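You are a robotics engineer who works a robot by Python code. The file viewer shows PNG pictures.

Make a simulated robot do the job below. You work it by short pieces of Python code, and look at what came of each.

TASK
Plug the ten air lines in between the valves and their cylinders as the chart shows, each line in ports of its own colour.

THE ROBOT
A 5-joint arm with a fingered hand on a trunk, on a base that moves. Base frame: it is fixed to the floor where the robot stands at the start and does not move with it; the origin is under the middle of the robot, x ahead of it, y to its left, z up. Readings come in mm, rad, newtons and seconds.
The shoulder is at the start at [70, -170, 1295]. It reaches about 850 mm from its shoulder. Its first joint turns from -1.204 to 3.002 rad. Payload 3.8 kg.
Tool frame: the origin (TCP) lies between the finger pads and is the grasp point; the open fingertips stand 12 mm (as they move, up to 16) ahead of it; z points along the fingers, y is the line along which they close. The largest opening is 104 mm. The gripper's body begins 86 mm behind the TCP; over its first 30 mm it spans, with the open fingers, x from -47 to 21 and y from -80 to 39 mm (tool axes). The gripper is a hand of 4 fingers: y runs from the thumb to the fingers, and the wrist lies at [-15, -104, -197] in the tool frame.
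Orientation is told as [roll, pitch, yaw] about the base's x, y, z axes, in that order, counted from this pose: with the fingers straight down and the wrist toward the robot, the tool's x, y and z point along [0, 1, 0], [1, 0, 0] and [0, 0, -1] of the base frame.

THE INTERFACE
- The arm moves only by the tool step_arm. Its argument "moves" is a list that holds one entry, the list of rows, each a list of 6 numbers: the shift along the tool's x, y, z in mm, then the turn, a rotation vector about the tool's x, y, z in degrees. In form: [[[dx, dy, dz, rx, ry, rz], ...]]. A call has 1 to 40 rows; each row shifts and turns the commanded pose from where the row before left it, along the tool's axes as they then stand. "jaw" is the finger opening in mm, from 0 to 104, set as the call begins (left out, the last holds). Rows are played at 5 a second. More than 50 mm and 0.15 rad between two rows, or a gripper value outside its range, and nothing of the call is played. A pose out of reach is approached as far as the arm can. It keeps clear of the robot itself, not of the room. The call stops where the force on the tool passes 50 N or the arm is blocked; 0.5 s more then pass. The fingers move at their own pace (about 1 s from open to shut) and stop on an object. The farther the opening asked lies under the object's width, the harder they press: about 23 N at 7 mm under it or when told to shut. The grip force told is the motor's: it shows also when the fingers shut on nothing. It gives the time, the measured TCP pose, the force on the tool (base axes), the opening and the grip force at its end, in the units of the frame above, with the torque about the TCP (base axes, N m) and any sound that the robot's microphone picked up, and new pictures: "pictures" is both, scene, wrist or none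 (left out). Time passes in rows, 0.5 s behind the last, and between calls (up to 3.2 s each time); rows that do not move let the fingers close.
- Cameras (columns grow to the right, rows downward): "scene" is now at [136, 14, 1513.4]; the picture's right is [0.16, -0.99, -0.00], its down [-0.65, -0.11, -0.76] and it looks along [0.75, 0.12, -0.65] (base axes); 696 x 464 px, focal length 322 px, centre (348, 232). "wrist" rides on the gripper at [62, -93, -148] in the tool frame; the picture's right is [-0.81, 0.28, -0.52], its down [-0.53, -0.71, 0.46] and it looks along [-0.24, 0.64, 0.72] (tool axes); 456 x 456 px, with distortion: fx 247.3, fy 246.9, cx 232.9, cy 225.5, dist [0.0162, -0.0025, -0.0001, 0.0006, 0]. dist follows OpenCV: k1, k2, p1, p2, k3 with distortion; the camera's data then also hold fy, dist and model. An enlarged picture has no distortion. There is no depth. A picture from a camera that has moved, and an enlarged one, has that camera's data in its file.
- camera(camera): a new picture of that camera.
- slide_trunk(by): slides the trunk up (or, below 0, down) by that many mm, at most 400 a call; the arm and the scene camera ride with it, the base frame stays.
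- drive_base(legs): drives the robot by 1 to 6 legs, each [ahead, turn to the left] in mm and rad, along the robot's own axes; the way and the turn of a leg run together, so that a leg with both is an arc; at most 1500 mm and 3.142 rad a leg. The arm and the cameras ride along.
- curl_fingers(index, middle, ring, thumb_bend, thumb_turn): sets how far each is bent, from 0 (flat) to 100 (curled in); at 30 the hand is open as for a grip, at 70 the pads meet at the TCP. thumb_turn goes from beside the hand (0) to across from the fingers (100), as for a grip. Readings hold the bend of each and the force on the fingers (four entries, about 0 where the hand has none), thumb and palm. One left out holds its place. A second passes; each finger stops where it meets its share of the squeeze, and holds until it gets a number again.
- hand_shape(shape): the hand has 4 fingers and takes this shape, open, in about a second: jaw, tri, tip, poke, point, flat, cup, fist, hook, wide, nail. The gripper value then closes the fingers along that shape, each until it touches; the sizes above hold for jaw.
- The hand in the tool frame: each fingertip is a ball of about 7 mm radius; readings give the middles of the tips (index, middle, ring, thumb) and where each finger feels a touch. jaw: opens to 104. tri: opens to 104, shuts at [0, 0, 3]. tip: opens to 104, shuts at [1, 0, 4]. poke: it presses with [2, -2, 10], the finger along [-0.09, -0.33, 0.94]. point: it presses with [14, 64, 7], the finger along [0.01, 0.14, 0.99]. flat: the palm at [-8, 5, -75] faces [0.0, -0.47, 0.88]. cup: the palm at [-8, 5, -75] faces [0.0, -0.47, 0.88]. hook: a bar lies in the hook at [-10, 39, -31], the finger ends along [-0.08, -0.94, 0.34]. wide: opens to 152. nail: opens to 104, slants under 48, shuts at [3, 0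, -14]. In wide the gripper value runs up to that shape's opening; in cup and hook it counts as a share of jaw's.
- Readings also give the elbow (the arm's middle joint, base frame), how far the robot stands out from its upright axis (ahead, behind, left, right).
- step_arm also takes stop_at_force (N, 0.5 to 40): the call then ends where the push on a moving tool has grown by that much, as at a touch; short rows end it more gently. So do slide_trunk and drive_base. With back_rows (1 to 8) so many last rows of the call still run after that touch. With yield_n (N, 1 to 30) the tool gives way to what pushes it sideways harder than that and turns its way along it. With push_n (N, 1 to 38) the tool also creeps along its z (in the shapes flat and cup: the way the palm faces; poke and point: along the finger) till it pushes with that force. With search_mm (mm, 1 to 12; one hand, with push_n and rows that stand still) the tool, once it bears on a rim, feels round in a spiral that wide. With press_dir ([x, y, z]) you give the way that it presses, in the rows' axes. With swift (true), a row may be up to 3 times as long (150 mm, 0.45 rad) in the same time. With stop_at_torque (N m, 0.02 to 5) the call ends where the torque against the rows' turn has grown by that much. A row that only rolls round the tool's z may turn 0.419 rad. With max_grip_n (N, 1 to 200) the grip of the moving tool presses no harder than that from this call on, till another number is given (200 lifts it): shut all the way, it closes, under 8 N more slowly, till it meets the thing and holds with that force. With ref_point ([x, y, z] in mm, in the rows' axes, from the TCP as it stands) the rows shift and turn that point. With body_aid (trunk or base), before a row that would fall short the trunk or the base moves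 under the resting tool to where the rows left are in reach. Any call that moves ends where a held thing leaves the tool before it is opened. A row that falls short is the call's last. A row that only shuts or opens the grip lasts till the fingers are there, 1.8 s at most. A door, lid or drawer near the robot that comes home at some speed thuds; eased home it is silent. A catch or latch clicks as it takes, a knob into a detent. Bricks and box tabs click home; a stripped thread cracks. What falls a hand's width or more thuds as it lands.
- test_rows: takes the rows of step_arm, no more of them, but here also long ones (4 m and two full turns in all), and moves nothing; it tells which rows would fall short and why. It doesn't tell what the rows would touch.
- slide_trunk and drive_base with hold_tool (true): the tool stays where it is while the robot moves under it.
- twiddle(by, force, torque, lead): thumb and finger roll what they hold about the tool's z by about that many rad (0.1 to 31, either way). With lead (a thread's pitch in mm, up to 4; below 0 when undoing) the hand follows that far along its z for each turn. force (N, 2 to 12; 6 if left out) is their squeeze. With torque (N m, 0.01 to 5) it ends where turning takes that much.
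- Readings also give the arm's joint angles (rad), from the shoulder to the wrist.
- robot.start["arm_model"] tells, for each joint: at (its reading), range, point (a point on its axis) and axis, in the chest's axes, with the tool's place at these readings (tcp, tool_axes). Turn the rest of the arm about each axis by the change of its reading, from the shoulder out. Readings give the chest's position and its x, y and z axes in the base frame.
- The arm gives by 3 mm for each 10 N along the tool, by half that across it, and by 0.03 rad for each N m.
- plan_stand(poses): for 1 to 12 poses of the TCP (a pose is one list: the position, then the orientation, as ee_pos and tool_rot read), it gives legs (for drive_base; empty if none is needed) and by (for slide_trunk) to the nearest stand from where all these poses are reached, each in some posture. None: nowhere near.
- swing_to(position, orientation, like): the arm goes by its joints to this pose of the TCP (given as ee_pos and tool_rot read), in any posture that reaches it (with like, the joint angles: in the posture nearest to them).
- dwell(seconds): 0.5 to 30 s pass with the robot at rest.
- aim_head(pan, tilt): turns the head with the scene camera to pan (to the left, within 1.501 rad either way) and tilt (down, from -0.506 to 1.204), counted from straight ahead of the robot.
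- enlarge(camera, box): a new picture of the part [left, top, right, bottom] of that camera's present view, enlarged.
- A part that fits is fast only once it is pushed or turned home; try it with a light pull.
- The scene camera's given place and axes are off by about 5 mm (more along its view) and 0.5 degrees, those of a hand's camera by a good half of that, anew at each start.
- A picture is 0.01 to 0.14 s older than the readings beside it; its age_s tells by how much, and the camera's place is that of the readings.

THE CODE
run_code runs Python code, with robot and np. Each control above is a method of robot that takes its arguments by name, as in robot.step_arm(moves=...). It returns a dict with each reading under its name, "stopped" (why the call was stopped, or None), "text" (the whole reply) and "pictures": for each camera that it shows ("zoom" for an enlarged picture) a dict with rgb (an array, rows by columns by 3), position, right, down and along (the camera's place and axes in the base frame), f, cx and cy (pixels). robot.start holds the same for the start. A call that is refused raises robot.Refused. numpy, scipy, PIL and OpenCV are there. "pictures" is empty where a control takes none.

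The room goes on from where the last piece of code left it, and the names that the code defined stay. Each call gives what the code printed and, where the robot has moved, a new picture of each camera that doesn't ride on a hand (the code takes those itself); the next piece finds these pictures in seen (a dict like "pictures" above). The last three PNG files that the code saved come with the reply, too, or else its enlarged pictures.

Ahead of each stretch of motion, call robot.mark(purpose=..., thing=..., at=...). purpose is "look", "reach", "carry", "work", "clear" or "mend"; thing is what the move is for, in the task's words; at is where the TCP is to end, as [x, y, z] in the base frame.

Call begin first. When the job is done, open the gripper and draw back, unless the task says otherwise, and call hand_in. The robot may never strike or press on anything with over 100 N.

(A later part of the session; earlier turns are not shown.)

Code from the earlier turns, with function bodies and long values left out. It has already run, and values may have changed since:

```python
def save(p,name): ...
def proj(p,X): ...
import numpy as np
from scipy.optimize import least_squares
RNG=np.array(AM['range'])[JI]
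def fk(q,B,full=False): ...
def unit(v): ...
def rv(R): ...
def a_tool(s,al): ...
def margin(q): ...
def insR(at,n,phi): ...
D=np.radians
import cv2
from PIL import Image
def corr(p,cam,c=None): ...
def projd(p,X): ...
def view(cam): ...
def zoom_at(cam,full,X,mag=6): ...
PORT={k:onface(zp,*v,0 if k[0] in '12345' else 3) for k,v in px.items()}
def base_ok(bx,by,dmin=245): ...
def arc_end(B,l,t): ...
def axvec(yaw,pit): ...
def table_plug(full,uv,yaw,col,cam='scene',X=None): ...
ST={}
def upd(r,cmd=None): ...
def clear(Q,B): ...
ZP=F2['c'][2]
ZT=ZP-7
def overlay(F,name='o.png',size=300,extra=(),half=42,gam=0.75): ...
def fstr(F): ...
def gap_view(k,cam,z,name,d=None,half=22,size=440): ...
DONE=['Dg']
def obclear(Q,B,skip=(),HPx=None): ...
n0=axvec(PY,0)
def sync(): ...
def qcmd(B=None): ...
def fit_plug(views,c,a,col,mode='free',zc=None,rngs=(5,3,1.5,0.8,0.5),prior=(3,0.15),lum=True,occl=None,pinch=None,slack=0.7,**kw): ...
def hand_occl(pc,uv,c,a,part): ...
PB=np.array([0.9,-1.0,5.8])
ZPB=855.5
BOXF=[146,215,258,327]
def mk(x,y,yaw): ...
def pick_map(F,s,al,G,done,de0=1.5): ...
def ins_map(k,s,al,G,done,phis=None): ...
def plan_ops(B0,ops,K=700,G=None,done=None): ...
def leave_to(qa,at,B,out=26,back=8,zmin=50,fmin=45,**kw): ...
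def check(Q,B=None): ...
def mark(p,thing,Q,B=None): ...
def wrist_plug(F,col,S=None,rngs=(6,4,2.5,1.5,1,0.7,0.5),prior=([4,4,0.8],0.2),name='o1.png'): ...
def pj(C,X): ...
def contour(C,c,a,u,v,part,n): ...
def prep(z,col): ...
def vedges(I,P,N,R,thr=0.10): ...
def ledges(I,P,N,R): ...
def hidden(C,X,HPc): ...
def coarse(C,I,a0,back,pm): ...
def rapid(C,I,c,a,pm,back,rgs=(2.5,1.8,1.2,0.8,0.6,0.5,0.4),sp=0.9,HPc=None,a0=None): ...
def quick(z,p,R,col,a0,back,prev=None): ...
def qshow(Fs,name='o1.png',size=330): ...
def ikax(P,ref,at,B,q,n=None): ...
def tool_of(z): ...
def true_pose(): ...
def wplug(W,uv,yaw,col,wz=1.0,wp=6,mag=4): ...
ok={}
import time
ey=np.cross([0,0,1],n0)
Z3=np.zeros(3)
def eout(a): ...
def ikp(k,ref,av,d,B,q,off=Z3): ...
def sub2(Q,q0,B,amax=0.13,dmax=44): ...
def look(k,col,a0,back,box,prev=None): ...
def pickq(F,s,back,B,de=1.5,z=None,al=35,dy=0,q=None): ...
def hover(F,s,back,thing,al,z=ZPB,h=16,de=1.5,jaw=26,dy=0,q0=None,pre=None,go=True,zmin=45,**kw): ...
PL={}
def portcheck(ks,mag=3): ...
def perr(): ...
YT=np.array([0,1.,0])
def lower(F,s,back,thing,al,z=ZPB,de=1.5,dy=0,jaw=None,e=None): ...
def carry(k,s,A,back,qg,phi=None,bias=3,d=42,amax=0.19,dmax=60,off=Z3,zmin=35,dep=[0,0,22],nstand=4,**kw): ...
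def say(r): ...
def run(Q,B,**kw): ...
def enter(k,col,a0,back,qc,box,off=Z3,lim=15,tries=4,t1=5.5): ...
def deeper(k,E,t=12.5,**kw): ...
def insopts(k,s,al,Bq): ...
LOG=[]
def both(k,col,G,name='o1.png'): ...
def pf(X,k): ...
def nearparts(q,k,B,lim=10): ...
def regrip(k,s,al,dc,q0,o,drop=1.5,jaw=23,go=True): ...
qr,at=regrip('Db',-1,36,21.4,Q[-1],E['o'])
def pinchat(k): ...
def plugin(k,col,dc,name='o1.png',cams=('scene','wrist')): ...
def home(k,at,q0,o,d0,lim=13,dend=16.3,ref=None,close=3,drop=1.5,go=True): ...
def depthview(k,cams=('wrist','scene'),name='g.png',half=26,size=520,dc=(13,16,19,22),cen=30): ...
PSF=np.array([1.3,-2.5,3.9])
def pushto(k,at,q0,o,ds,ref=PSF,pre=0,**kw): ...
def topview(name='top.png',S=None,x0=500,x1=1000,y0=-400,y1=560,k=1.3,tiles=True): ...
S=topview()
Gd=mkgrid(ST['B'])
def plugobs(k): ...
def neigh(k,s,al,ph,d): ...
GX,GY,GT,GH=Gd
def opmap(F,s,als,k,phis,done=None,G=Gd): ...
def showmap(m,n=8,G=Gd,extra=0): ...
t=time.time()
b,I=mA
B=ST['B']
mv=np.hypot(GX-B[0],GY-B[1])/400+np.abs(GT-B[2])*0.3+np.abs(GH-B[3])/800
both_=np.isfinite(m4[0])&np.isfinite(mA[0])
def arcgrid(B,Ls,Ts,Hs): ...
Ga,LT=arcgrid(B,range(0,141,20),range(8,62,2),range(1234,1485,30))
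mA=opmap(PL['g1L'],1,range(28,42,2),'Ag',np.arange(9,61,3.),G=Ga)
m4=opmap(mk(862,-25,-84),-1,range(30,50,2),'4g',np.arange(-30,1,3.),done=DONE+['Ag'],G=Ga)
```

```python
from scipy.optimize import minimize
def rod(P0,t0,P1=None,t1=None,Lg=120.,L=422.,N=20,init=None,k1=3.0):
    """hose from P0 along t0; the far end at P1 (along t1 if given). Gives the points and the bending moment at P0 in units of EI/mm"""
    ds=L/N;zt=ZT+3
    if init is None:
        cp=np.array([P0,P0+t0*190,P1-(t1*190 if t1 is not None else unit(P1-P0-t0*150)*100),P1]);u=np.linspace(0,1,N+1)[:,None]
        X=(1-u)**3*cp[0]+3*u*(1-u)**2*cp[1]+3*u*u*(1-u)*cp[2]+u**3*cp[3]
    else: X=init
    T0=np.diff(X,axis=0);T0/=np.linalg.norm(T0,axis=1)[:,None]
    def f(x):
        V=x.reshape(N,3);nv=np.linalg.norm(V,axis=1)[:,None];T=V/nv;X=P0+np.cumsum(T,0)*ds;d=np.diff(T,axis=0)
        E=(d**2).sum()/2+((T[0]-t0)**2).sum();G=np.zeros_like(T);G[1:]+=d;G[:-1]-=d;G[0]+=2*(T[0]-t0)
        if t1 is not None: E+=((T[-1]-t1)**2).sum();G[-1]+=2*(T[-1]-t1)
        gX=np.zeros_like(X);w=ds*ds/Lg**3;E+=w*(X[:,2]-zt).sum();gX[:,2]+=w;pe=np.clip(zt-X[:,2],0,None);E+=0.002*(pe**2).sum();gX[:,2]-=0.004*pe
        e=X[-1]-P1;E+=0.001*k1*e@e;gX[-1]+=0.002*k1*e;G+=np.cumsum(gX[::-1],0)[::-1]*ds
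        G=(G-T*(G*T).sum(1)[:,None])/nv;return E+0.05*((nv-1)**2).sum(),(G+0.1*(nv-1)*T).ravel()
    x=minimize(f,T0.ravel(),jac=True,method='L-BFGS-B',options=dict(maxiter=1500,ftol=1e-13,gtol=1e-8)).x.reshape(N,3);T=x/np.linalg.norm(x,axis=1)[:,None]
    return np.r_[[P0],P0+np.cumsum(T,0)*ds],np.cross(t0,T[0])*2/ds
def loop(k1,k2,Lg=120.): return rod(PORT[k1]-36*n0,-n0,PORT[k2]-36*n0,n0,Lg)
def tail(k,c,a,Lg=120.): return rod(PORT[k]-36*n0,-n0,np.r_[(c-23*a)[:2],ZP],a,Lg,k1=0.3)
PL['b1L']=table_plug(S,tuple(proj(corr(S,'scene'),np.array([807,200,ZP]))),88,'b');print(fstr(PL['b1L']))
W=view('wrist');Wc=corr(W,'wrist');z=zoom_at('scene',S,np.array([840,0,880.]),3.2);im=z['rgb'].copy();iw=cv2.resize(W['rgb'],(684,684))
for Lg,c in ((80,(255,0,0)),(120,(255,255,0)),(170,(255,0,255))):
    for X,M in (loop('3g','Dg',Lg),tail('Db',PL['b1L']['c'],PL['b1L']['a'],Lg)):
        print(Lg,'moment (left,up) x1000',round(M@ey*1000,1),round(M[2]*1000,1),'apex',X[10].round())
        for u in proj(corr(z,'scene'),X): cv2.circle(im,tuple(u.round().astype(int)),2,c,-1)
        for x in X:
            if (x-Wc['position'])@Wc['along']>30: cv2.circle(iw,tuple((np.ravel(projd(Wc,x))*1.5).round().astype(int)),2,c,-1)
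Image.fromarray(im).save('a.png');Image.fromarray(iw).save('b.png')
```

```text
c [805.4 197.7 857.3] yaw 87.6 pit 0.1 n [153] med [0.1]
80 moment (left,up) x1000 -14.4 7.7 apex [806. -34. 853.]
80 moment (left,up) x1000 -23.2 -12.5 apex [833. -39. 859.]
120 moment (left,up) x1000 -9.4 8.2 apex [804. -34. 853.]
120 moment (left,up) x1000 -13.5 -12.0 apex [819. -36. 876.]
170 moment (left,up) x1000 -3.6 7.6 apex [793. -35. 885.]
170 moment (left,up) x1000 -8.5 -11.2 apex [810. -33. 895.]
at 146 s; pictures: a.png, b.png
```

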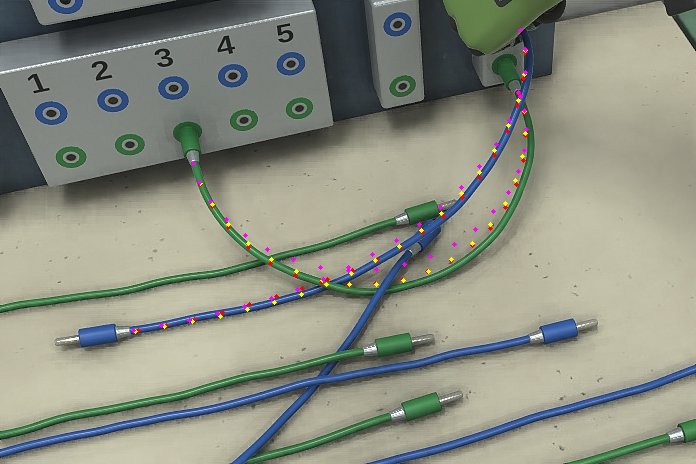

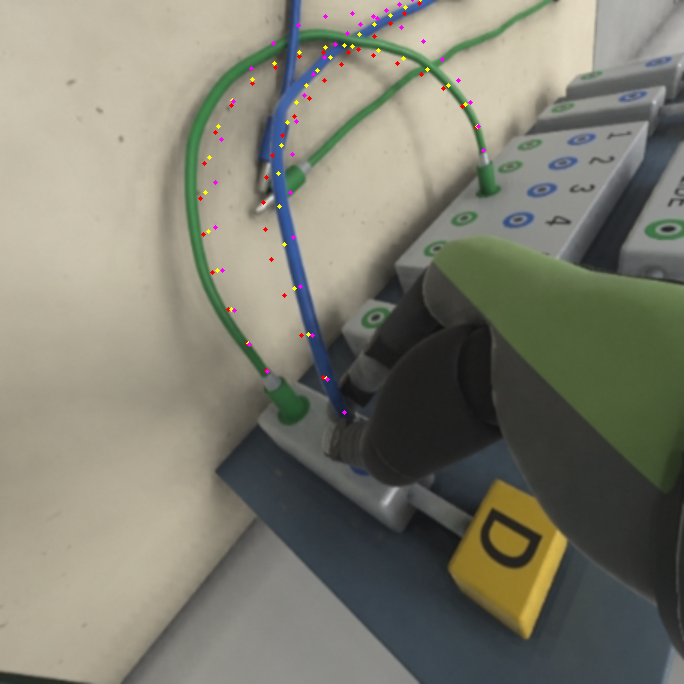

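```python
LG=138.;LH=432.
def loop(k1,k2): return rod(PORT[k1]-36*n0,-n0,PORT[k2]-36*n0,n0,LG,LH)
def tail(k,c,a): return rod(PORT[k]-36*n0,-n0,np.r_[(c-23*a)[:2],ZP],a,LG,LH,k1=0.3)
HOSE={'3g':loop('3g','Dg')[0],'Db':tail('Db',PL['b1L']['c'],PL['b1L']['a'])[0]}
def obstacles(skip=()):
    P=[np.zeros(3)];Rr=[0.]
    for k in DONE:
        if k in skip: continue
        for d,rr in ((7,7),(19,7),(31,5)): P.append(PORT[k]-d*n0);Rr.append(rr)
    for k,X in HOSE.items():
        if k in skip: continue
        for x in X[1:-1]:
            if x[2]>ZT+14: P.append(x);Rr.append(3.)
    return np.array(P),np.array(Rr)
def ob2(q,B):
    o=obclear([q],B)[0];rr=obstacles()[1];return round(float(o[rr>4].min())),round(float(o[rr==3].min()))
def waypoint(qa,qb,B0,B1,frac=0.5,zmin=70,fmin=55,omin=25):
    qm=qa+(qb-qa)*frac;Bs=[B0+(B1-B0)*t for t in np.linspace(0,1,5)]
    def f(q):
        o=[(q-qm)*100,np.clip(0.12-(q-RNG[:,0]),0,None)*2000,np.clip(0.12-(RNG[:,1]-q),0,None)*2000]
        for Bq in Bs:
            z,fc,el=clear([q],Bq);o+=[np.clip(zmin-z,0,None)*4,np.clip(fmin-fc,0,None)*4,np.clip(omin-obclear([q],Bq)[0].min(),0,None)[None]*4]
        return np.concatenate(o)
    q=least_squares(f,qm).x;print('waypoint',q.round(2),[(fk(q,Bq)[0].round().tolist(),round(clear([q],Bq)[0][0]),round(clear([q],Bq)[1][0]),round(obclear([q],Bq).min())) for Bq in (B0,B1)]);return q
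def hoverq(F,s,back,al,B,z=ZPB,h=16,de=1.0,dy=0):
    A,qg=pickq(F,s,back,B,de,z,al,dy)[0];p,Rg=fk(qg,B);return ikax(p+Rg@PB+[0,0,h],PB,YT,B,qg,Rg[:,1]),A
B=ST['B'].copy();F=PL['g1L']
for th in (39,42,45,48,51):
    B1=B.copy();B1[2]=D(th);pk=pickq(F,1,19.5,B1,z=ZPB,al=33)
    print(th,[(float(A),q.round(1).tolist(),round(margin(q),2)) for A,q in pk],insopts('Ag',1,pk[0][0] if pk else 30,B1))
```

```text
39 [(33.2, [0.7, -0.0, 0.8, -0.7, 0.8], np.float64(0.39))] [(62, [1.0, 0.0, 0.6, -1.0, 2.6], 0.35, 0.35)]
42 [(31.8, [0.7, 0.0, 0.8, -0.8, 0.9], np.float64(0.44))] [(60, [0.9, 0.1, 0.6, -1.0, 2.6], 0.36, 0.32)]
45 [(30.2, [0.7, 0.1, 0.9, -0.8, 0.9], np.float64(0.49))] [(56, [0.9, 0.1, 0.6, -1.1, 2.6], 0.37, 0.31)]
48 [(28.3, [0.7, 0.1, 1.0, -0.9, 0.9], np.float64(0.55))] [(52, [0.9, 0.2, 0.7, -1.2, 2.6], 0.39, 0.3)]
51 [(26.1, [0.6, 0.2, 1.0, -0.9, 0.9], np.float64(0.6))] [(48, [0.9, 0.2, 0.6, -1.3, 2.5], 0.42, 0.3)]
at 146 s; pictures: none, as the robot has not moved
```

```python
def yroll(k,s,ph,al=35): return insR(a_tool(s,D(al)),n0,D(ph))[:,1]
def ideal(k,s,M,cw=0.):
    M=M+cw*ey;ph=np.arange(-90,91,1.);t=np.array([M@yroll(k,s,p) for p in ph]);i=np.argmin(np.abs(t));return ph[i],round(np.linalg.norm(M)*1000,1)
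X,M=tail('Ag',np.array([862,-30,ZP]),axvec(D(-84),0));print((M*1000).round(1),ideal('Ag',1,M),ideal('Ag',1,M,0.003))
X,M=loop('4g','Ag');print((M*1000).round(1),ideal('4g',-1,M))
def scan(F,s,back,k,Bs,al=35,phi=None,amin=22,z=ZPB,de=1.0,bias=0):
    for lab,B1 in Bs:
        pk=[x for x in pickq(F,s,back,B1,de,z,al) if x[0]>=amin]
        if not pk: continue
        A,q=pk[0];io=insopts(k,s,A+bias,B1)
        if phi is not None: io=[x for x in io if abs(x[0]-phi[0])<=phi[1]]
        if io: print(lab,B1[:2].round(),round(np.degrees(B1[2])),round(B1[3]),'al',A,q.round(1),round(margin(q),2),io)
Bs=[((l,t),np.r_[arc_end(B,l,D(t))[:3],h]) for l in (30,60,90) for t in (24,28,32,36) for h in (1354,1414,1474)]
scan(F,1,19.5,'Ag',Bs,phi=(28,12))
```

```text
[ 0.5 -7.7 14.7] (np.float64(28.0), np.float64(16.5)) (np.float64(18.0), np.float64(15.4))
[  0.4  -6.1 -12.9] (np.float64(-26.0), np.float64(14.3))
(30, 24) [207.  37.] 57 1354 al 23.6 [ 0.5  0.3  1.1 -0.8  1.1] 0.7 [(40, [0.8, 0.3, 0.7, -1.3, 2.5], 0.41, 0.27)]
(30, 28) [206.  38.] 61 1414 al 24.1 [ 0.4  0.3  0.8 -0.6  1.1] 0.74 [(38, [0.9, 0.4, 0.3, -1.0, 2.6], 0.31, 0.41)]
(60, 24) [228.  58.] 57 1354 al 23.2 [ 0.3  0.3  1.2 -0.9  1.1] 0.72 [(38, [0.7, 0.3, 0.9, -1.4, 2.6], 0.4, 0.21)]
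(60, 28) [226.  60.] 61 1414 al 23.9 [ 0.3  0.4  1.  -0.7  1.2] 0.76 [(36, [0.7, 0.4, 0.7, -1.2, 2.6], 0.34, 0.25)]
(60, 32) [225.  61.] 65 1474 al 26.6 [ 0.4  0.4  0.6 -0.3  1.2] 0.61 [(38, [0.7, 0.4, 0.3, -0.9, 2.7], 0.24, 0.41)]
(60, 36) [223.  62.] 69 1474 al 24.0 [ 0.3  0.4  0.7 -0.4  1.3] 0.68 [(32, [0.3, 0.5, 0.0, 2.0, -3.0], 0.01, 5.71)]
(90, 24) [249.  79.] 57 1354 al 23.0 [ 0.2  0.3  1.4 -1.   1.1] 0.73 [(36, [0.6, 0.3, 1.1, -1.6, 2.6], 0.38, 0.18)]
(90, 28) [246.  81.] 61 1414 al 24.3 [ 0.2  0.4  1.2 -0.7  1.2] 0.77 [(34, [0.5, 0.4, 0.9, -1.4, 2.6], 0.31, 0.2)]
(90, 32) [244.  83.] 65 1474 al 28.3 [ 0.2  0.4  0.9 -0.4  1.3] 0.8 [(36, [0.5, 0.4, 0.7, -1.1, 2.8], 0.17, 0.24)]
(90, 36) [241.  85.] 69 1474 al 26.6 [ 0.1  0.5  0.9 -0.4  1.4] 0.86 [(30, [0.5, 0.5, 0.7, -1.2, 2.7], 0.19, 0.24)]
at 146 s; pictures: none, as the robot has not moved
```

```python
def leave(at,qw,thing,out=26,back=8,jaw=24,go=True,zmin=50,fmin=45,nst=1):
    B=ST['B'];q0=qcmd();Q=leave_to(qw,at,B,out=out,back=back,zmin=zmin,fmin=fmin);Q=np.r_[[q0]*nst,sub2(Q,q0,B,amax=0.148,dmax=49)]
    if check(Q) and go: mark('clear',thing,Q);r=run(Q,B,jaw=jaw);print(r['finger forces'])
    return Q
B1=np.r_[arc_end(B,90,D(36))[:3],1474];qhv,A=hoverq(F,1,19.5,27,B1);print(qhv.round(2),A)
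B0=B.copy();B0[3]=1474
qw=waypoint(qcmd(),qhv,B0,B1,frac=0.35,zmin=250)
print(clear([qw],B),obclear([qw],B).min())
Q=leave(at,qw,'blue plug in cylinder D',go=False);print([(fk(q,B)[0]).round().astype(int).tolist() for q in Q])
```

```text
[ 0.13  0.47  1.01 -0.58  1.37] 26.6
waypoint [-0.62  1.51  1.67  0.12  0.96] [([833.0, -119.0, 1119.0], 250, 109, 150), ([844.0, 356.0, 1119.0], 250, 60, 303)]
(array([69.16]), array([108.625]), array([409.101])) 7.197461453679754
rows 12 
 table [106, 108, 116, 130, 138, 128, 120, 109, 94, 79, 72, 69] 
 face [26, 27, 30, 34, 46, 62, 77, 91, 105, 110, 110, 109] 
 plugs [2, 3, 5, 15, 21, 15, 15, 15, 14, 9, 8, 7] 
 elbow 409.0 every row is in reach
[[930, -160, 974], [929, -159, 976], [926, -156, 984], [922, -151, 997], [908, -144, 1003], [888, -135, 992], [870, -127, 985], [852, -119, 975], [836, -116, 961], [830, -117, 946], [831, -118, 940], [833, -119, 938]]
at 146 s; pictures: scene
```

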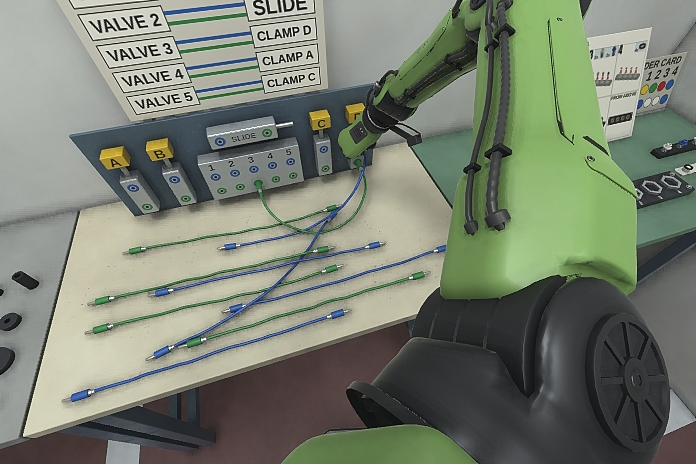

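```python
qw=waypoint(qcmd(),qhv,B0,B1,frac=0.3,zmin=315)
Q=leave(at,qw,'blue plug in cylinder D')
def restand(B1,legs,thing,at_,first='trunk'):
    robot.mark(purpose='reach',thing=thing,at=[round(float(x)) for x in at_]);q=qcmd()
    for what in (('trunk','base') if first=='trunk' else ('base','trunk')):
        if what=='trunk' and abs(B1[3]-ST['B'][3])>12: r=robot.slide_trunk(by=float(B1[3]-ST['B'][3]));upd(r);say(r)
        elif what=='base' and legs: r=robot.drive_base(legs=legs);upd(r);say(r)
        else: continue
        if r['stopped']: break
    sync();print(ST['B'][:2],np.degrees(ST['B'][2]).round(1),ST['B'][3]);return r
if not ST['r']['stopped']: r=restand(B1,[[90,D(36)]],'green air line, left plug',F['c'])
```

```text
waypoint [-0.57  1.68  1.71  0.18  0.92] [([852.0, -75.0, 1183.0], 315, 91, 215), ([833.0, 403.0, 1183.0], 315, 55, 381)]
rows 10 
 table [106, 108, 116, 130, 140, 140, 139, 136, 135, 134] 
 face [26, 27, 30, 34, 46, 58, 70, 81, 88, 91] 
 plugs [2, 3, 5, 15, 22, 29, 39, 49, 56, 60] 
 elbow 457.0 every row is in reach
  t 149.3 F [-0.2  0.2 -0.7] w 24.7 g 0.0 stop None heard None
[0.0, 0.1, 0.0, 0.1, 0.0, 0.0]
  t 151.9 F [-0.4 -0.4  0.2] w 24.7 g 0.0 stop None heard None
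  t 154.2 F [-0.4  0.2  0. ] w 24.7 g 0.0 stop None heard None
   sync: meas-cmd [ 1.3 -0.3 -0.2] [ 1. -0.  1.]
[240.2  86. ] 69.9 1471.6
at 154 s; pictures: scene
```

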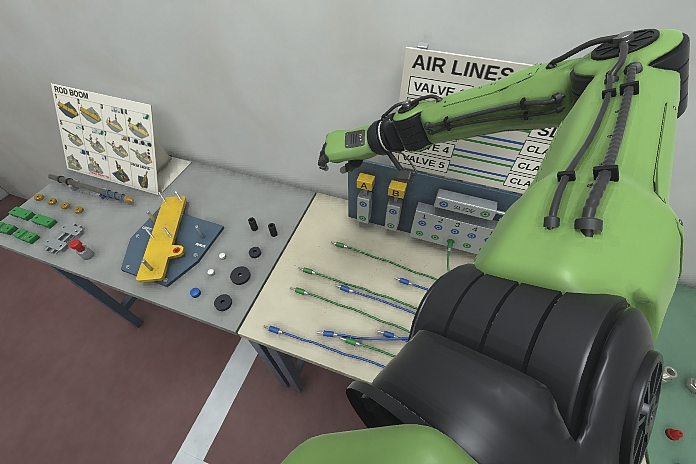

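```python
B=ST['B'];print(insopts('Ag',1,27,B))
Q=hover(F,1,19.5,'green air line, left plug',27,de=1.0,jaw=21,zmin=50)
F0=F;F=wrist_plug(F0,'g');po=portcheck(['Ag']);e=perr()
```

```text
[(30, [0.5, 0.5, 0.7, -1.2, 2.8], 0.18, 0.24)]
alpha 25.1 q [ 0.14  0.47  0.93 -0.48  1.4 ]
rows 18 
 table [310, 302, 288, 273, 258, 241, 223, 204, 185, 164, 142, 120, 97, 75, 54, 35, 22, 14] 
 face [57, 61, 66, 73, 71, 65, 61, 57, 54, 52, 50, 50, 52, 55, 55, 48, 39, 36] 
 plugs [381, 372, 353, 332, 312, 293, 276, 261, 248, 237, 228, 223, 221, 220, 221, 220, 218, 216] 
 elbow 327.0 every row is in reach
t 158.3 stop None p [851.1, 395.5, 877.0] F [-0.6, -1.2, 0.0] T [0.03, 0.06, 0.01] w 19.4 g 0.0 tips [ 0.4 16.5  4. ] [ -0.6 -17.4   2.5] q [ 0.126  0.485  1.023 -0.607  1.37 ] h 1474.8 joints allow a turn about the tool's z of: [0.0, 0.0]
   err [-0.4  0.2  0.4] [4. 1. 4.] model [0.8 1.3 0.9]
c [849.2 417.9 857.4] yaw 92.9 pit 0.7 n [114] med [0.03] [] moved [-0.2  0.2  0.2]
Ag none
pinch true-cmd [0.8 2.5 0.9] rot [ 0.12 -0.07  0.16]
at 158 s; pictures: scene, w.png, o1.png
```

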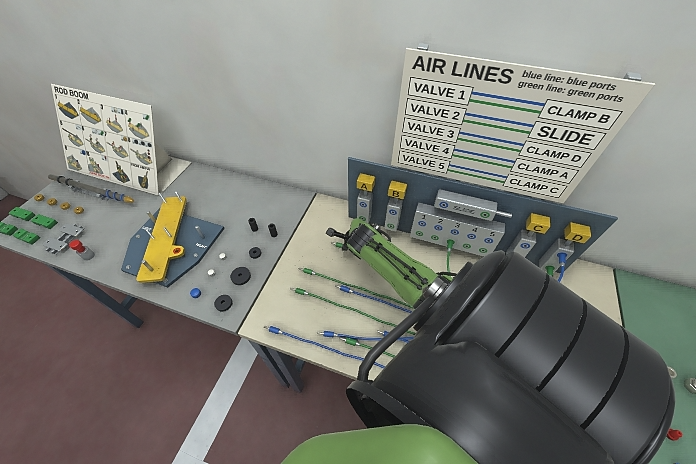

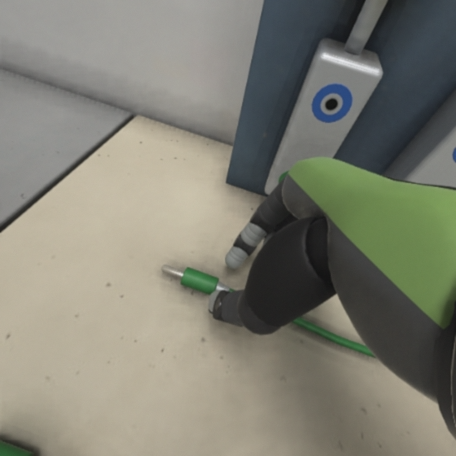

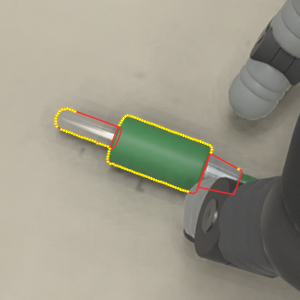

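```python
po=portcheck(['Ab'])
def tipz(r):
    T=np.array(r['fingertips'])[[0,3]];X=ST['p']+T@ST['R'].T;print('tip centres above table',(X[:,2]-ZT).round(1),'F',np.round(r['contact_force'],1),r['finger forces']);return X
qg,A=lower(F,1,18.3,'green air line, left plug',26,z=854.8,e=e,de=0.5);X=tipz(ST['r'])
print('tips rel plug (along, side)',[(round((x-F['c'])@F['a'],1),round((x-F['c'])@np.cross([0,0,1],F['a']),1)) for x in X])
```

```text
Ab seen off (left,up) -0.26 0.42 view angle 22 (np.float64(11.323611111111108), 0.9359615445137024)
t 159.8 stop None p [851.3, 392.4, 862.7] F [0.3, -2.2, 8.2] T [0.0, -0.02, 0.02] w 19.7 g 0.1 tips [ 0.4 16.5  4. ] [  1.1 -17.8   3.2] q [ 0.106  0.48   0.89  -0.318  1.477] h 1475.5 touch: [[-5.1, 18.2, 11.5], None, None, [-5.4, -20.0, 11.5]] joints allow a turn about the tool's z of: [0.349, 0.0]
   err [ 0.8 -1.   4.4] [ 6. -5.  1.] model [-1.4  0.1 -0.7]
pinch true-cmd [0.1 2.7 4.1] rot [ 0.38 -0.37 -0.02]
alpha 29.9 pinch [849.4 399.8 858. ] aim [850.1 399.6 854.8] [3.6, 0.0, 0.0, 0.0, 3.9, 0.0] | alpha 30.8 out 0.8 along 18.0 y 0.7
tip centres above table [ 9.  10.1] F [ 0.3 -2.2  8.2] [3.6, 0.0, 0.0, 0.0, 3.9, 0.0]
tips rel plug (along, side) [(np.float64(-19.4), np.float64(-16.8)), (np.float64(-19.2), np.float64(17.5))]
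at 160 s; pictures: scene, 575_zoom.png
```

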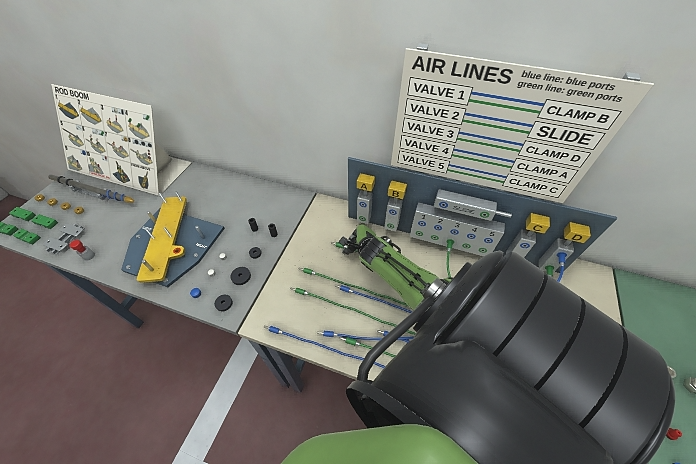

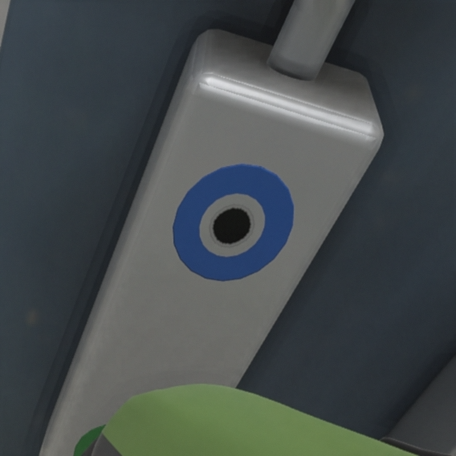

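```python
def easeq(qg,up):
    p,R=fk(qg,ST['B']);return ikax(p+R@PB+[0,0,up],PB,YT,ST['B'],qg,R[:,1])
def seat(k,av,q0,o,ref,d0,dend=14.5,pre=0,dpull=37,**kw):
    ds=[d for d in (41,37,33,29,25,21,17.5) if d<d0-2 and d>dend+1.5]+[dend,dend,22,29,33,dpull,dpull,dpull]
    robot.mark(purpose='work',thing='press the plug home in port '+k+' and pull lightly',at=(PORT[k]-35*n0).round().tolist())
    q,r=pushto(k,av,q0,o,ds,ref=ref,pre=pre,stop_at_force=37,back_rows=6,**kw)
    if r['stopped']: sync();q=qcmd()
    print('  pinch',pinchat(k).round(1));return q,r
poff=-0.3*ey+[0,0,0.3];e_=np.array([0.5,2.5,0.9])
qs=easeq(qg,1.6);Qc,at=carry('Ag',1,A,18.3,qs,phi=30,bias=0,off=poff-e_,amax=0.145,dmax=46,zmin=30,dep=[0,0,16])
print([round(margin(q),2) for q in Qc[3:]])
```

```text
phi 33.0 q [ 0.28  0.45  1.03 -1.26  2.91] of [np.float64(33.0)]
rows 14 
 table [6, 11, 11, 14, 17, 18, 19, 22, 25, 29, 33, 37, 40, 41] 
 face [41, 48, 52, 50, 49, 51, 53, 55, 57, 60, 64, 64, 62, 53] 
 plugs [194, 200, 200, 198, 196, 195, 195, 196, 199, 200, 200, 200, 200, 199] 
 pinch [[846, 396, 865], [835, 395, 871], [842, 393, 878], [847, 389, 882], [854, 384, 889], [861, 378, 898], [867, 373, 905]] every row is in reach
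[np.float64(0.86), np.float64(0.89), np.float64(0.89), np.float64(0.88), np.float64(0.88), np.float64(0.88), np.float64(0.88), np.float64(0.8), np.float64(0.68), np.float64(0.56), np.float64(0.44), np.float64(0.32), np.float64(0.19), np.float64(0.12), np.float64(0.09)]
at 160 s; pictures: scene
```

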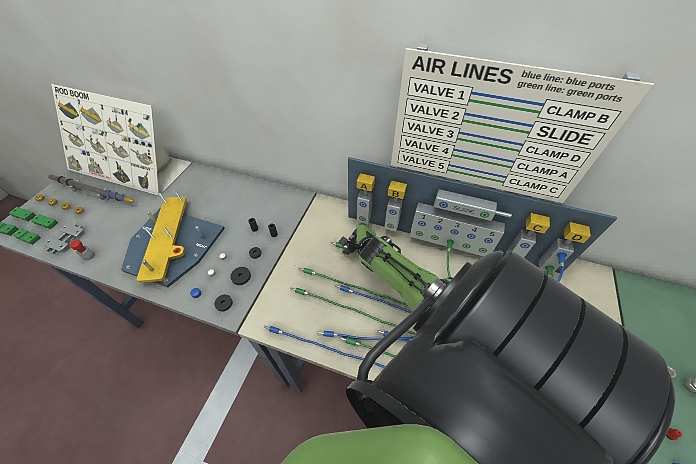

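```python
def room(k,s,al,back,q,d=40):
    B=ST['B'];o=[]
    for da,dy in ((0,0),(10,0),(-10,0),(0,6),(0,-6)):
        at=unit(a_tool(s,D(al+da))+[0,np.tan(D(dy)),0]);x=ikp(k,PB+back*at,at,d,B,q);p,R=fk(x,B)
        x2=ikp(k,PB,at,15,B,x)
        o.append(f"({da},{dy}) m {margin(x):.2f}/{margin(x2):.2f} miss {np.degrees(np.arccos(min(1,(R@at)@n0))):.1f} face {clear([x2],B)[1][0]+14:.0f}")
    print(' | '.join(o))
room('Ag',1,A,18.3,Qc[-1]);room('Ag',1,A-3,18.3,Qc[-1])
Qc,at=carry('Ag',1,A,18.3,qs,phi=30,bias=-2,off=poff-e_,amax=0.145,dmax=46,zmin=30,dep=[0,0,18],fmin=33,d=41)
```

```text
(0,0) m 0.10/0.18 miss 0.0 face 21 | (10,0) m 0.02/0.02 miss 10.5 face 21 | (-10,0) m 0.33/0.34 miss 0.0 face 5 | (0,6) m 0.12/0.21 miss 0.0 face 20 | (0,-6) m 0.07/0.15 miss 0.0 face 19
(0,0) m 0.17/0.25 miss 0.0 face 21 | (10,0) m 0.02/0.02 miss 5.9 face 21 | (-10,0) m 0.39/0.08 miss 0.0 face -4 | (0,6) m 0.21/0.29 miss 0.0 face 20 | (0,-6) m 0.14/0.22 miss 0.0 face 16
phi 30.0 q [ 0.31  0.45  0.98 -1.29  2.86] of [np.float64(30.0)]
rows 14 
 table [7, 13, 12, 14, 16, 18, 20, 22, 25, 29, 33, 37, 40, 42] 
 face [39, 38, 36, 36, 37, 39, 43, 47, 52, 57, 62, 63, 61, 52] 
 plugs [194, 198, 196, 194, 192, 191, 191, 193, 196, 199, 200, 201, 202, 201] 
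 pinch [[847, 396, 865], [852, 395, 871], [855, 391, 877], [858, 386, 882], [859, 381, 889], [864, 377, 898], [868, 373, 905]] every row is in reach
at 160 s; pictures: scene
```

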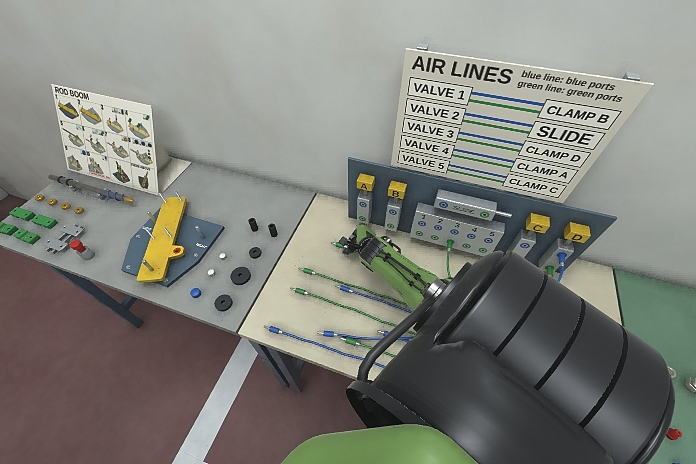

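```python
def exact(k,ref,av,d,B,q,o,mm=0.03):
    x=ikp(k,ref,av,d,B,q,o);p,R=fk(x,B);return x,(margin(x)>mm and (R@av)@n0>0.99999 and np.linalg.norm(p+R@ref-(PORT[k]+o-d*n0))<0.1 and np.abs(x-q).max()<0.7)
def enter(k,col,a0,back,qc,box,off=Z3,lim=12,tries=4,t1=5.5,amin=17):
    B=ST['B'];prev=None;e=None;LOG.clear();ol=np.array([off@ey,off[2]])
    for i in range(tries):
        G=look(k,col,a0,back,box,prev);LOG.append(G)
        if G['n']<22: print('no fit');return None
        c,a=G['c'],G['a'];prev=(c,a);pc,Rk=fk(qc,B);bk=(c-PB)@a;Pp=c-bk*a;L=31+bk
        if G['dep']<-1.5 or e is None: e=G['p']+G['R']@Pp-pc-Rk@Pp
        lat=np.linalg.norm(G['lat']-ol);o=off-e
        if G['dep']>2.2 and lat<(2.0 if G['dep']<3 else 3.0): return dict(G=G,q=qc,Pp=Pp,bk=bk,o=o,av=Rk.T@n0,inside=True)
        if i==tries-1: break
        nt=G['R'].T@n0;tilt=G['tilt'];av0=unit(a+(nt-a)*min(0.4,4/max(tilt,1e-3)))
        for f in (0,0.25,0.5,0.75,1):
            av=unit(av0+(nt-av0)*f);x,g1=exact(k,Pp,av,L+6.5,B,qc,o);x,g2=exact(k,Pp,av,L-12,B,x,o)
            if g1 and g2 and av[2]>np.sin(D(amin)): break
        turn=np.degrees(np.arccos(min(1,av@nt)));Q=[];q=qc
        if G['dep']>-3: q=ikax(pc+Rk@Pp-(G['dep']+6)*n0,Pp,Rk.T@n0,B,q);Q.append(q)
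        far=(turn>8 or lat>11) and i<tries-2 and i<1
        for t in ((-6.5,) if far else (-4.5,-1.5,2,t1)):
            w=np.clip((t-2.5)/5,0,1);q=ikp(k,Pp+L*unit((1-w)*a+w*av),av,-t,B,q,o);Q.append(q)
        print('  turn %.1f f %.2f far %s'%(turn,f,far));Q=sub2(Q,qc,B);r=run(Q,B,max_grip_n=lim);qc=Q[-1]
        if r['stopped']: return None
    print('not in');return dict(G=G,q=qc,Pp=Pp,bk=bk,o=o,av=fk(qc,B)[1].T@n0,inside=False)
def fetch(k,col,Qc,at,back,box,off,thing,close=7,lim=12,**kw):
    B=ST['B'];mark('carry',thing,Qc);LOG.clear();r=run(Qc,B,jaw=0,max_grip_n=close);E=None
    if not r['stopped']:
        robot.mark(purpose='work',thing='feed the plug into port '+k,at=(PORT[k]-(25+back)*n0).round().tolist());E=enter(k,col,at,back,Qc[-1],box,off=off,lim=lim,**kw)
    return E
E=fetch('Ag','g',Qc,at,19,BOXF,poff,'green air line to cylinder A')
if E and E['inside']:
    qh,r=pushto('Ag',E['av'],E['q'],E['o'],(31+E['bk']-8,31+E['bk']-10.5),ref=E['Pp'],max_grip_n=13);E['q']=qh
    LOG.append(look('Ag','g',at,19,BOXF,(E['G']['c'],E['G']['a'])))
if LOG: qshow(LOG[-4:],'o1.png')
```

```text
t 163.9 F [ 0.1  0.8 -0.5] w 0.0 g 2.7 stop None heard None
  look n 119/123 tip depth -11.2 off [14.2 -3.3] dir 17.0 -3.0 | alpha 37.5 out 0.9 along 19.7 y -6.2
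  turn 3.4 f 0.75 far True
  t 164.6 F [0.4 0.5 0.6] w 0.0 g 5.0 stop None heard None
  look n 115/120 tip depth -4.4 off [-0.3 -3.6] dir 11.6 -3.1 | alpha 37.0 out 0.5 along 19.4 y -5.4
  turn 2.0 f 0.75 far False
  t 165.9 F [-2.6 -0.7 -0.9] w 0.0 g 9.8 stop None heard None
  look n 97/110 tip depth 3.8 off [1.5 0.1] dir 5.6 -2.1 | alpha 34.9 out 0.7 along 18.7 y -4.3
  t 167.0 F [-3.9 -1.5  1.8] w 0.0 g 5.0 stop None heard None
  margin 0.08 [0.0, 0.1, 0.0, 0.0, 0.0, 0.0] None [1.5, 1.2, 3.5] [-1.7, -8.4, 2.6]
  look n 79/94 tip depth 4.7 off [  0.7 -10.3] dir -0.9 -15.4 | alpha 43.8 out 1.9 along 16.3 y -2.7
at 167 s; pictures: scene, o1.png
```

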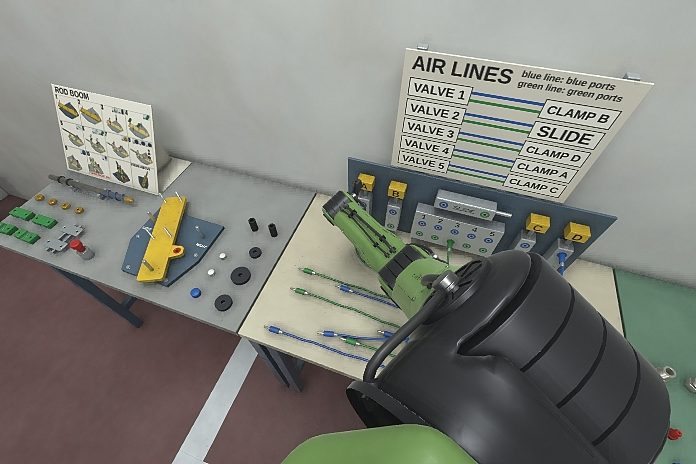

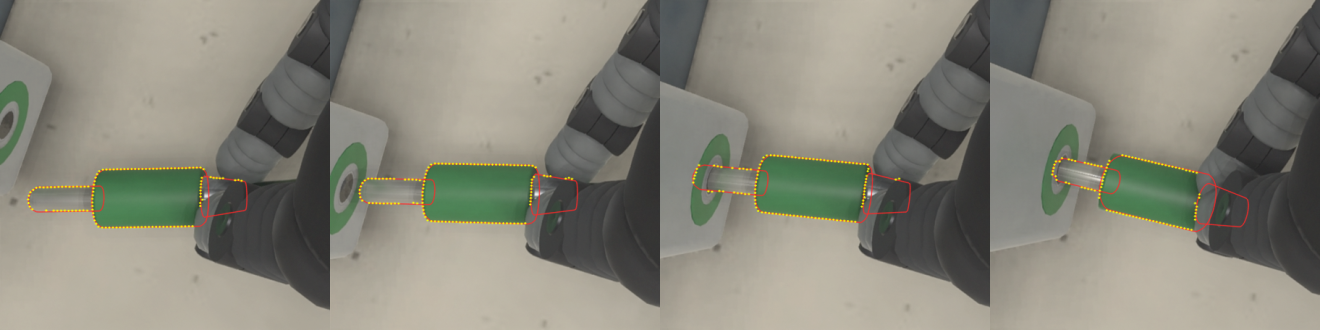

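```python
W=view('wrist');save(W,'w.png');z=robot.enlarge(camera='wrist',box=[120,190,290,360])['pictures']['zoom'];save(z,'z.png');print(r['text'][:600])
```

```text
clock: 167.0
ee_pos: [892.3, 369.4, 914.3]
tool_rot: [0.498, 0.524, -1.595]
contact_force: [-3.9, -1.5, 1.8]
torque: [-0.01, 0.04, -0.02]
gripper_width: 0.0
grasp_force: 5.0
shape: tip
bend: [71.0, 97.0, 99.0, 70.0, 100.0]
finger forces: [0.0, 0.1, 0.0, 0.0, 0.0, 0.0]
fingertips: [[1.5, 1.2, 3.5], [-9.0, -3.5, -52.3], [-24.1, -7.0, -61.4], [-1.7, -8.4, 2.6]]
joint angles: [0.377, 0.463, 0.0, 0.887, 0.0, -1.267, 2.92]
elbow: [614.3, 172.0, 1203.3]
joints allow a turn about the tool's z of: [0.0, 0.0]
trunk travel left (down, up): [-925.0, 15.0]
robot x, y, heading: [244.1, 87.9, 1.215]
stands o
at 167 s; pictures: w.png, z.png
```

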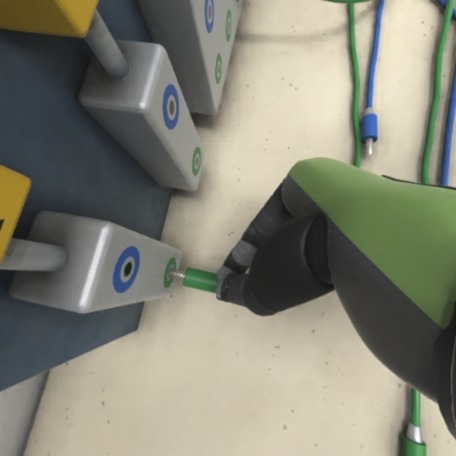

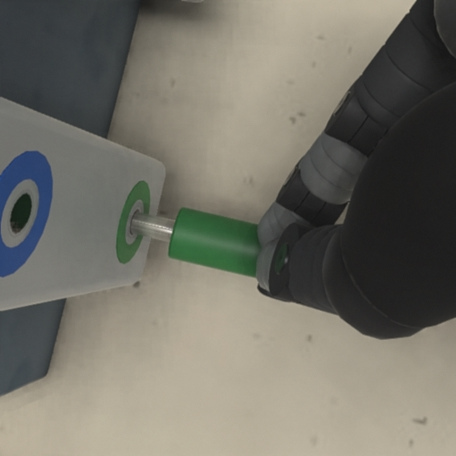

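```python
def inport(k,col,dc=22,name='o1.png',a=None,off=Z3,scene=False,rngs=(4,3,2,1.2,0.8,0.5)):
    W=true_pose();a=n0.copy() if a is None else a;M=PORT[k]+off;c=M-dc*a;z=zoom_at('wrist',W,c-3*n0,3.5);o=corr(z,'wrist')['position'];v=[('wrist',z)]
    if scene: v.append(('scene',zoom_at('scene',view('scene'),c,6)))
    pr=(3,0.15)
    for it in range(4):
        H=fit_plug(v,c,a,col,rngs=rngs if it==0 else (1,0.6,0.5),prior=pr,occl=hand_occl);c,a=H['c'],H['a']
        m=c+a*((M-c)@n0)/(a@n0);u=unit(m-o);up=u-a*(u@n0)/(a@n0);t=-((m-M)@up)/(up@up);c=c+t*u*(0.8 if it==3 else 1);pr=(0.15,0.15)
    H['c']=c;overlay(H,name,420);fe=pf(c-19.5*a,k)
    print('n',H['n'],'centre',pf(c,k).round(1),'tip',pf(c+31*a,k).round(1),'ferrule',fe.round(1),'dir %.1f %.1f'%(np.degrees(a@ey),np.degrees(a[2])),'last shift %.1f'%t,'pinch',pf(ST['p']+ST['R']@PSF,k).round(1));return H
H=inport('Ag','g',23,off=poff)
```

```text
n [92] centre [25.2  1.  -0.9] tip [-5.8  0.1  1.3] ferrule [44.6  1.6 -2.2] dir -1.7 4.1 last shift 3.1 pinch [41.6 -2.5  4.4]
at 167 s; pictures: o1.png
```

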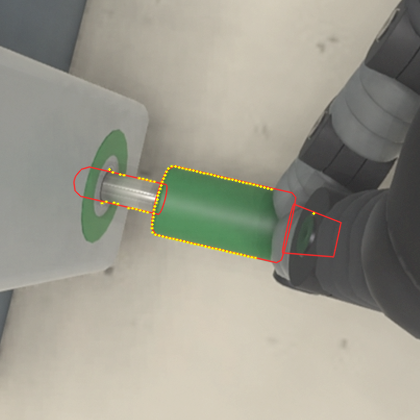

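```python
def toferrule(k,s,al,H,e,q0,jaw=20,bk=20.5,deep=0.7,go=True,purpose='work'):
    B=ST['B'];at=a_tool(s,D(al));T=H['c']-bk*H['a']-e;p0,R0=fk(q0,B);ref=PSF-deep*eout(at);Q=[];q=q0
    for t in (0.5,1): q=ikax((p0+R0@ref)*(1-t)+T*t,ref,unit((1-t)*(R0.T@n0)+t*at),B,q);Q.append(q)
    Q=np.r_[[q0],sub2(Q,q0,B)];print('rows',len(Q),'margin',round(margin(Q[-1]),2),'face',clear(Q,B)[1].round(),'plugs',ob2(Q[-1],B))
    if go: mark(purpose,'take the plug by its ferrule to press it home',Q);r=run(Q,B,jaw=jaw)
    return Q[-1],at,ref
e=perr();qr,at,ref=toferrule('Ag',1,28,H,e,E['q'],purpose='mend')
H=inport('Ag','g',25,off=poff,a=H['a']);e=perr()
```

```text
pinch true-cmd [-2.1  0.8 -0.3] rot [-0.09 -0.02 -0.09]
rows 3 margin 0.17 face [29. 32. 35.] plugs (200, 201)
  t 169.1 F [ 0.3 -0.6 -0.1] w 18.3 g 0.1 stop None heard None
n [134] centre [26.3  0.2 -2.4] tip [-4.6  0.3  0.8] ferrule [45.7  0.1 -4.3] dir 0.1 5.8 last shift 0.0 pinch [44.6  3.6 -2.7]
pinch true-cmd [-1.2  2.5 -0.1] rot [ 0.12 -0.09 -0.12]
at 169 s; pictures: scene, o1.png
```

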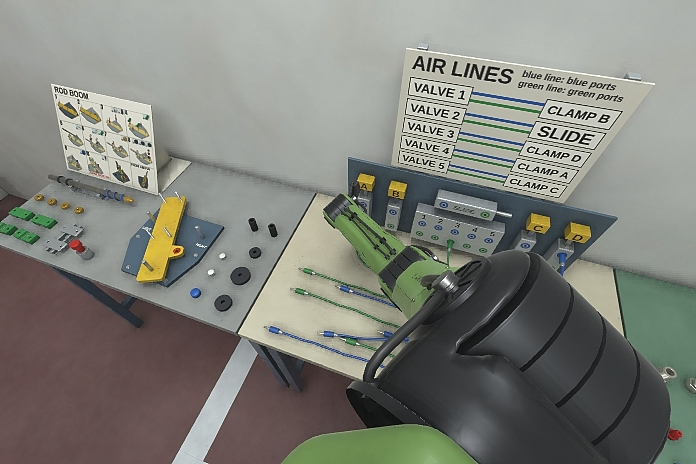

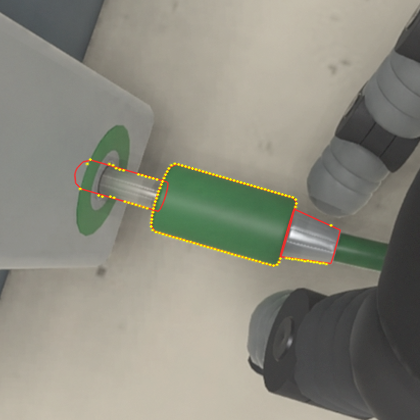

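```python
def seat(k,at,q0,o,ref,fe,dend=14.5,close=3,dpull=37,lim=13,off=Z3):
    B=ST['B'];Q=[];q=q0;lat=fe[1]*ey+[0,0,fe[2]]-off
    ds=[fe[0]]*close+[d for d in (43,40,37,33,29,25,21,17.5) if d<fe[0]-2 and d>dend+1.5]+[dend,dend]
    for d in ds+[22,29,33,dpull,dpull,dpull]:
        w=np.clip((d-36)/max(fe[0]-36,1),0,1) if len(Q)<len(ds) else 0;q=ikp(k,ref,at,d,B,q,o+w*lat);Q.append(q)
    robot.mark(purpose='work',thing='press the plug home in port '+k+' and pull lightly',at=fk(Q[-1],B)[0].round().tolist())
    r=run(np.array(Q),B,jaw=0,max_grip_n=lim,stop_at_force=37,back_rows=6);print('  margin %.2f'%min(margin(q) for q in Q),r['finger forces'],r.get('touch'),r['fingertips'][0],r['fingertips'][3])
    if r['stopped']: sync();q=qcmd()
    print('  pinch',pinchat(k).round(1));return q,r
qh,r=seat('Ag',at,qr,poff-e,ref,np.array([46.3,0.3,-3.8]),off=poff)
def gap(k,cam='wrist',name='g.png'): gap_view(k,cam,zoom_at(cam,view(cam),PORT[k]-10*n0,5 if cam=='wrist' else 6),name,half=30)
gap('Ag')
```

```text
t 173.2 F [-1.6  2.1 -0.4] w 0.0 g 13.0 stop None heard None
  margin 0.17 [14.0, 0.0, 0.0, 0.0, 12.9, 0.1] [[2.8, 4.6, 5.1], None, None, [-1.1, -4.2, 3.0]] [0.7, 8.1, 4.9] [-2.6, -8.7, 2.8]
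  pinch [37.2 -1.6  0.2]
at 173 s; pictures: scene, g.png
```

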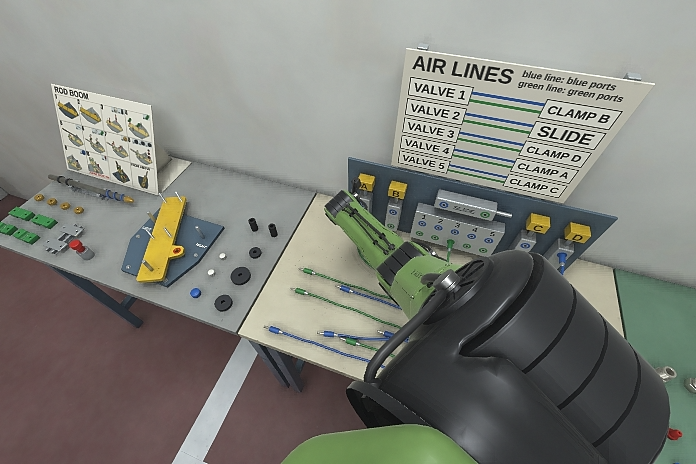

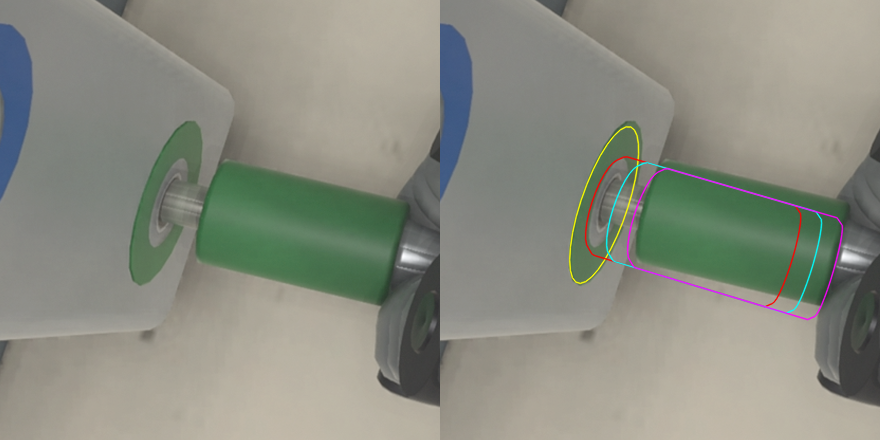

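```python
o=poff-e+0.8*ey
def give(q,ref,e):
    true_pose();p,R=fk(q,ST['B']);d=ST['p']+ST['R']@ref-(p+R@ref)-e;return np.array([-d@n0,d@ey,d[2]]),np.degrees(rv(ST['R']@R.T))
B=ST['B'].copy();B0=B.copy()
print(B,ST['cmd'][0]-fk(qh,B)[0])
e=perr()
def pushB(k,at,q0,o,ds,ref,B,**kw):
    Q=[];q=q0
    for i,d in enumerate(ds): q=ikp(k,ref,at,d,B,q,o[i] if np.ndim(o)==2 else o);Q.append(q)
    r=run(np.array(Q),B,**kw);print('  margin %.2f'%min(margin(q) for q in Q),r['finger forces'],r['fingertips'][0],r['fingertips'][3]);return q,r
o=poff-e
qh,r=pushB('Ag',at,qh,o,(33,29,25,22,22,22),ref,B0,stop_at_force=30)
true_pose();print('pinch',pf(ST['p']+ST['R']@ref,'Ag').round(1),'B',ST['B']-B0,r['chest axes'],r['chest position'])
```

```text
[ 239.3     88.4      1.219 1474.7  ] [ 0.111 -0.292 -0.6  ]
pinch true-cmd [-0.8  2.1  1. ] rot [ 0.04  0.18 -0.17]
  t 174.6 F [-23.1  -1.7   1. ] w 0.0 g 13.2 stop None heard None
  margin 0.19 [22.5, 0.0, 0.1, 0.0, 11.9, 0.0] [0.7, 8.1, 4.9] [-4.4, -8.2, 3.7]
pinch [34.2 -0.1 -3.1] B [-5.    -2.2    0.001  0.3  ] [[0.344, 0.939, 0.0017], [-0.9389, 0.344, -0.0036], [-0.0039, -0.0004, 1.0]] [234.3, 86.2, 1475.0]
at 175 s; pictures: scene
```

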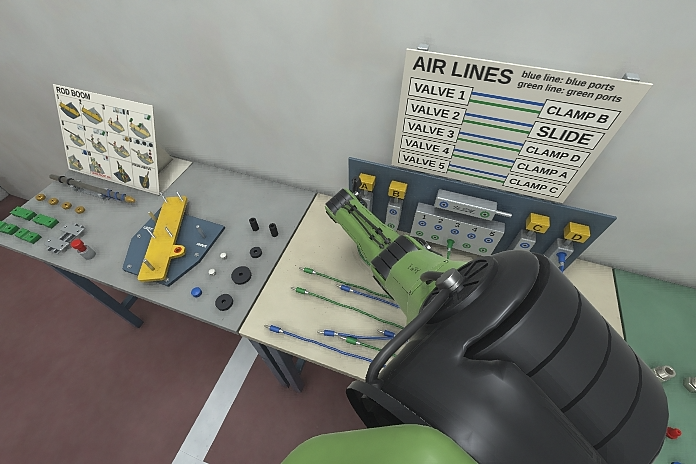

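```python
up=np.array([0,0,1.])
qh,r=pushB('Ag',at,qh,np.array([o+up*u for u in (2,3.5,4,4.4,4.4,4.4)]),(22,21.5,20,18,18,18),ref,B0,stop_at_force=15)
true_pose();print('pinch',pf(ST['p']+ST['R']@ref,'Ag').round(1));gap('Ag')
```

```text
t 176.0 F [-27.8  -1.5  -1.8] w 0.0 g 13.2 stop None heard None
  margin 0.21 [27.5, 0.0, 0.0, 0.0, 11.4, 0.0] [0.6, 9.8, 5.2] [-4.4, -8.2, 3.7]
pinch [33.1  1.1 -0.8]
at 176 s; pictures: scene, g.png
```

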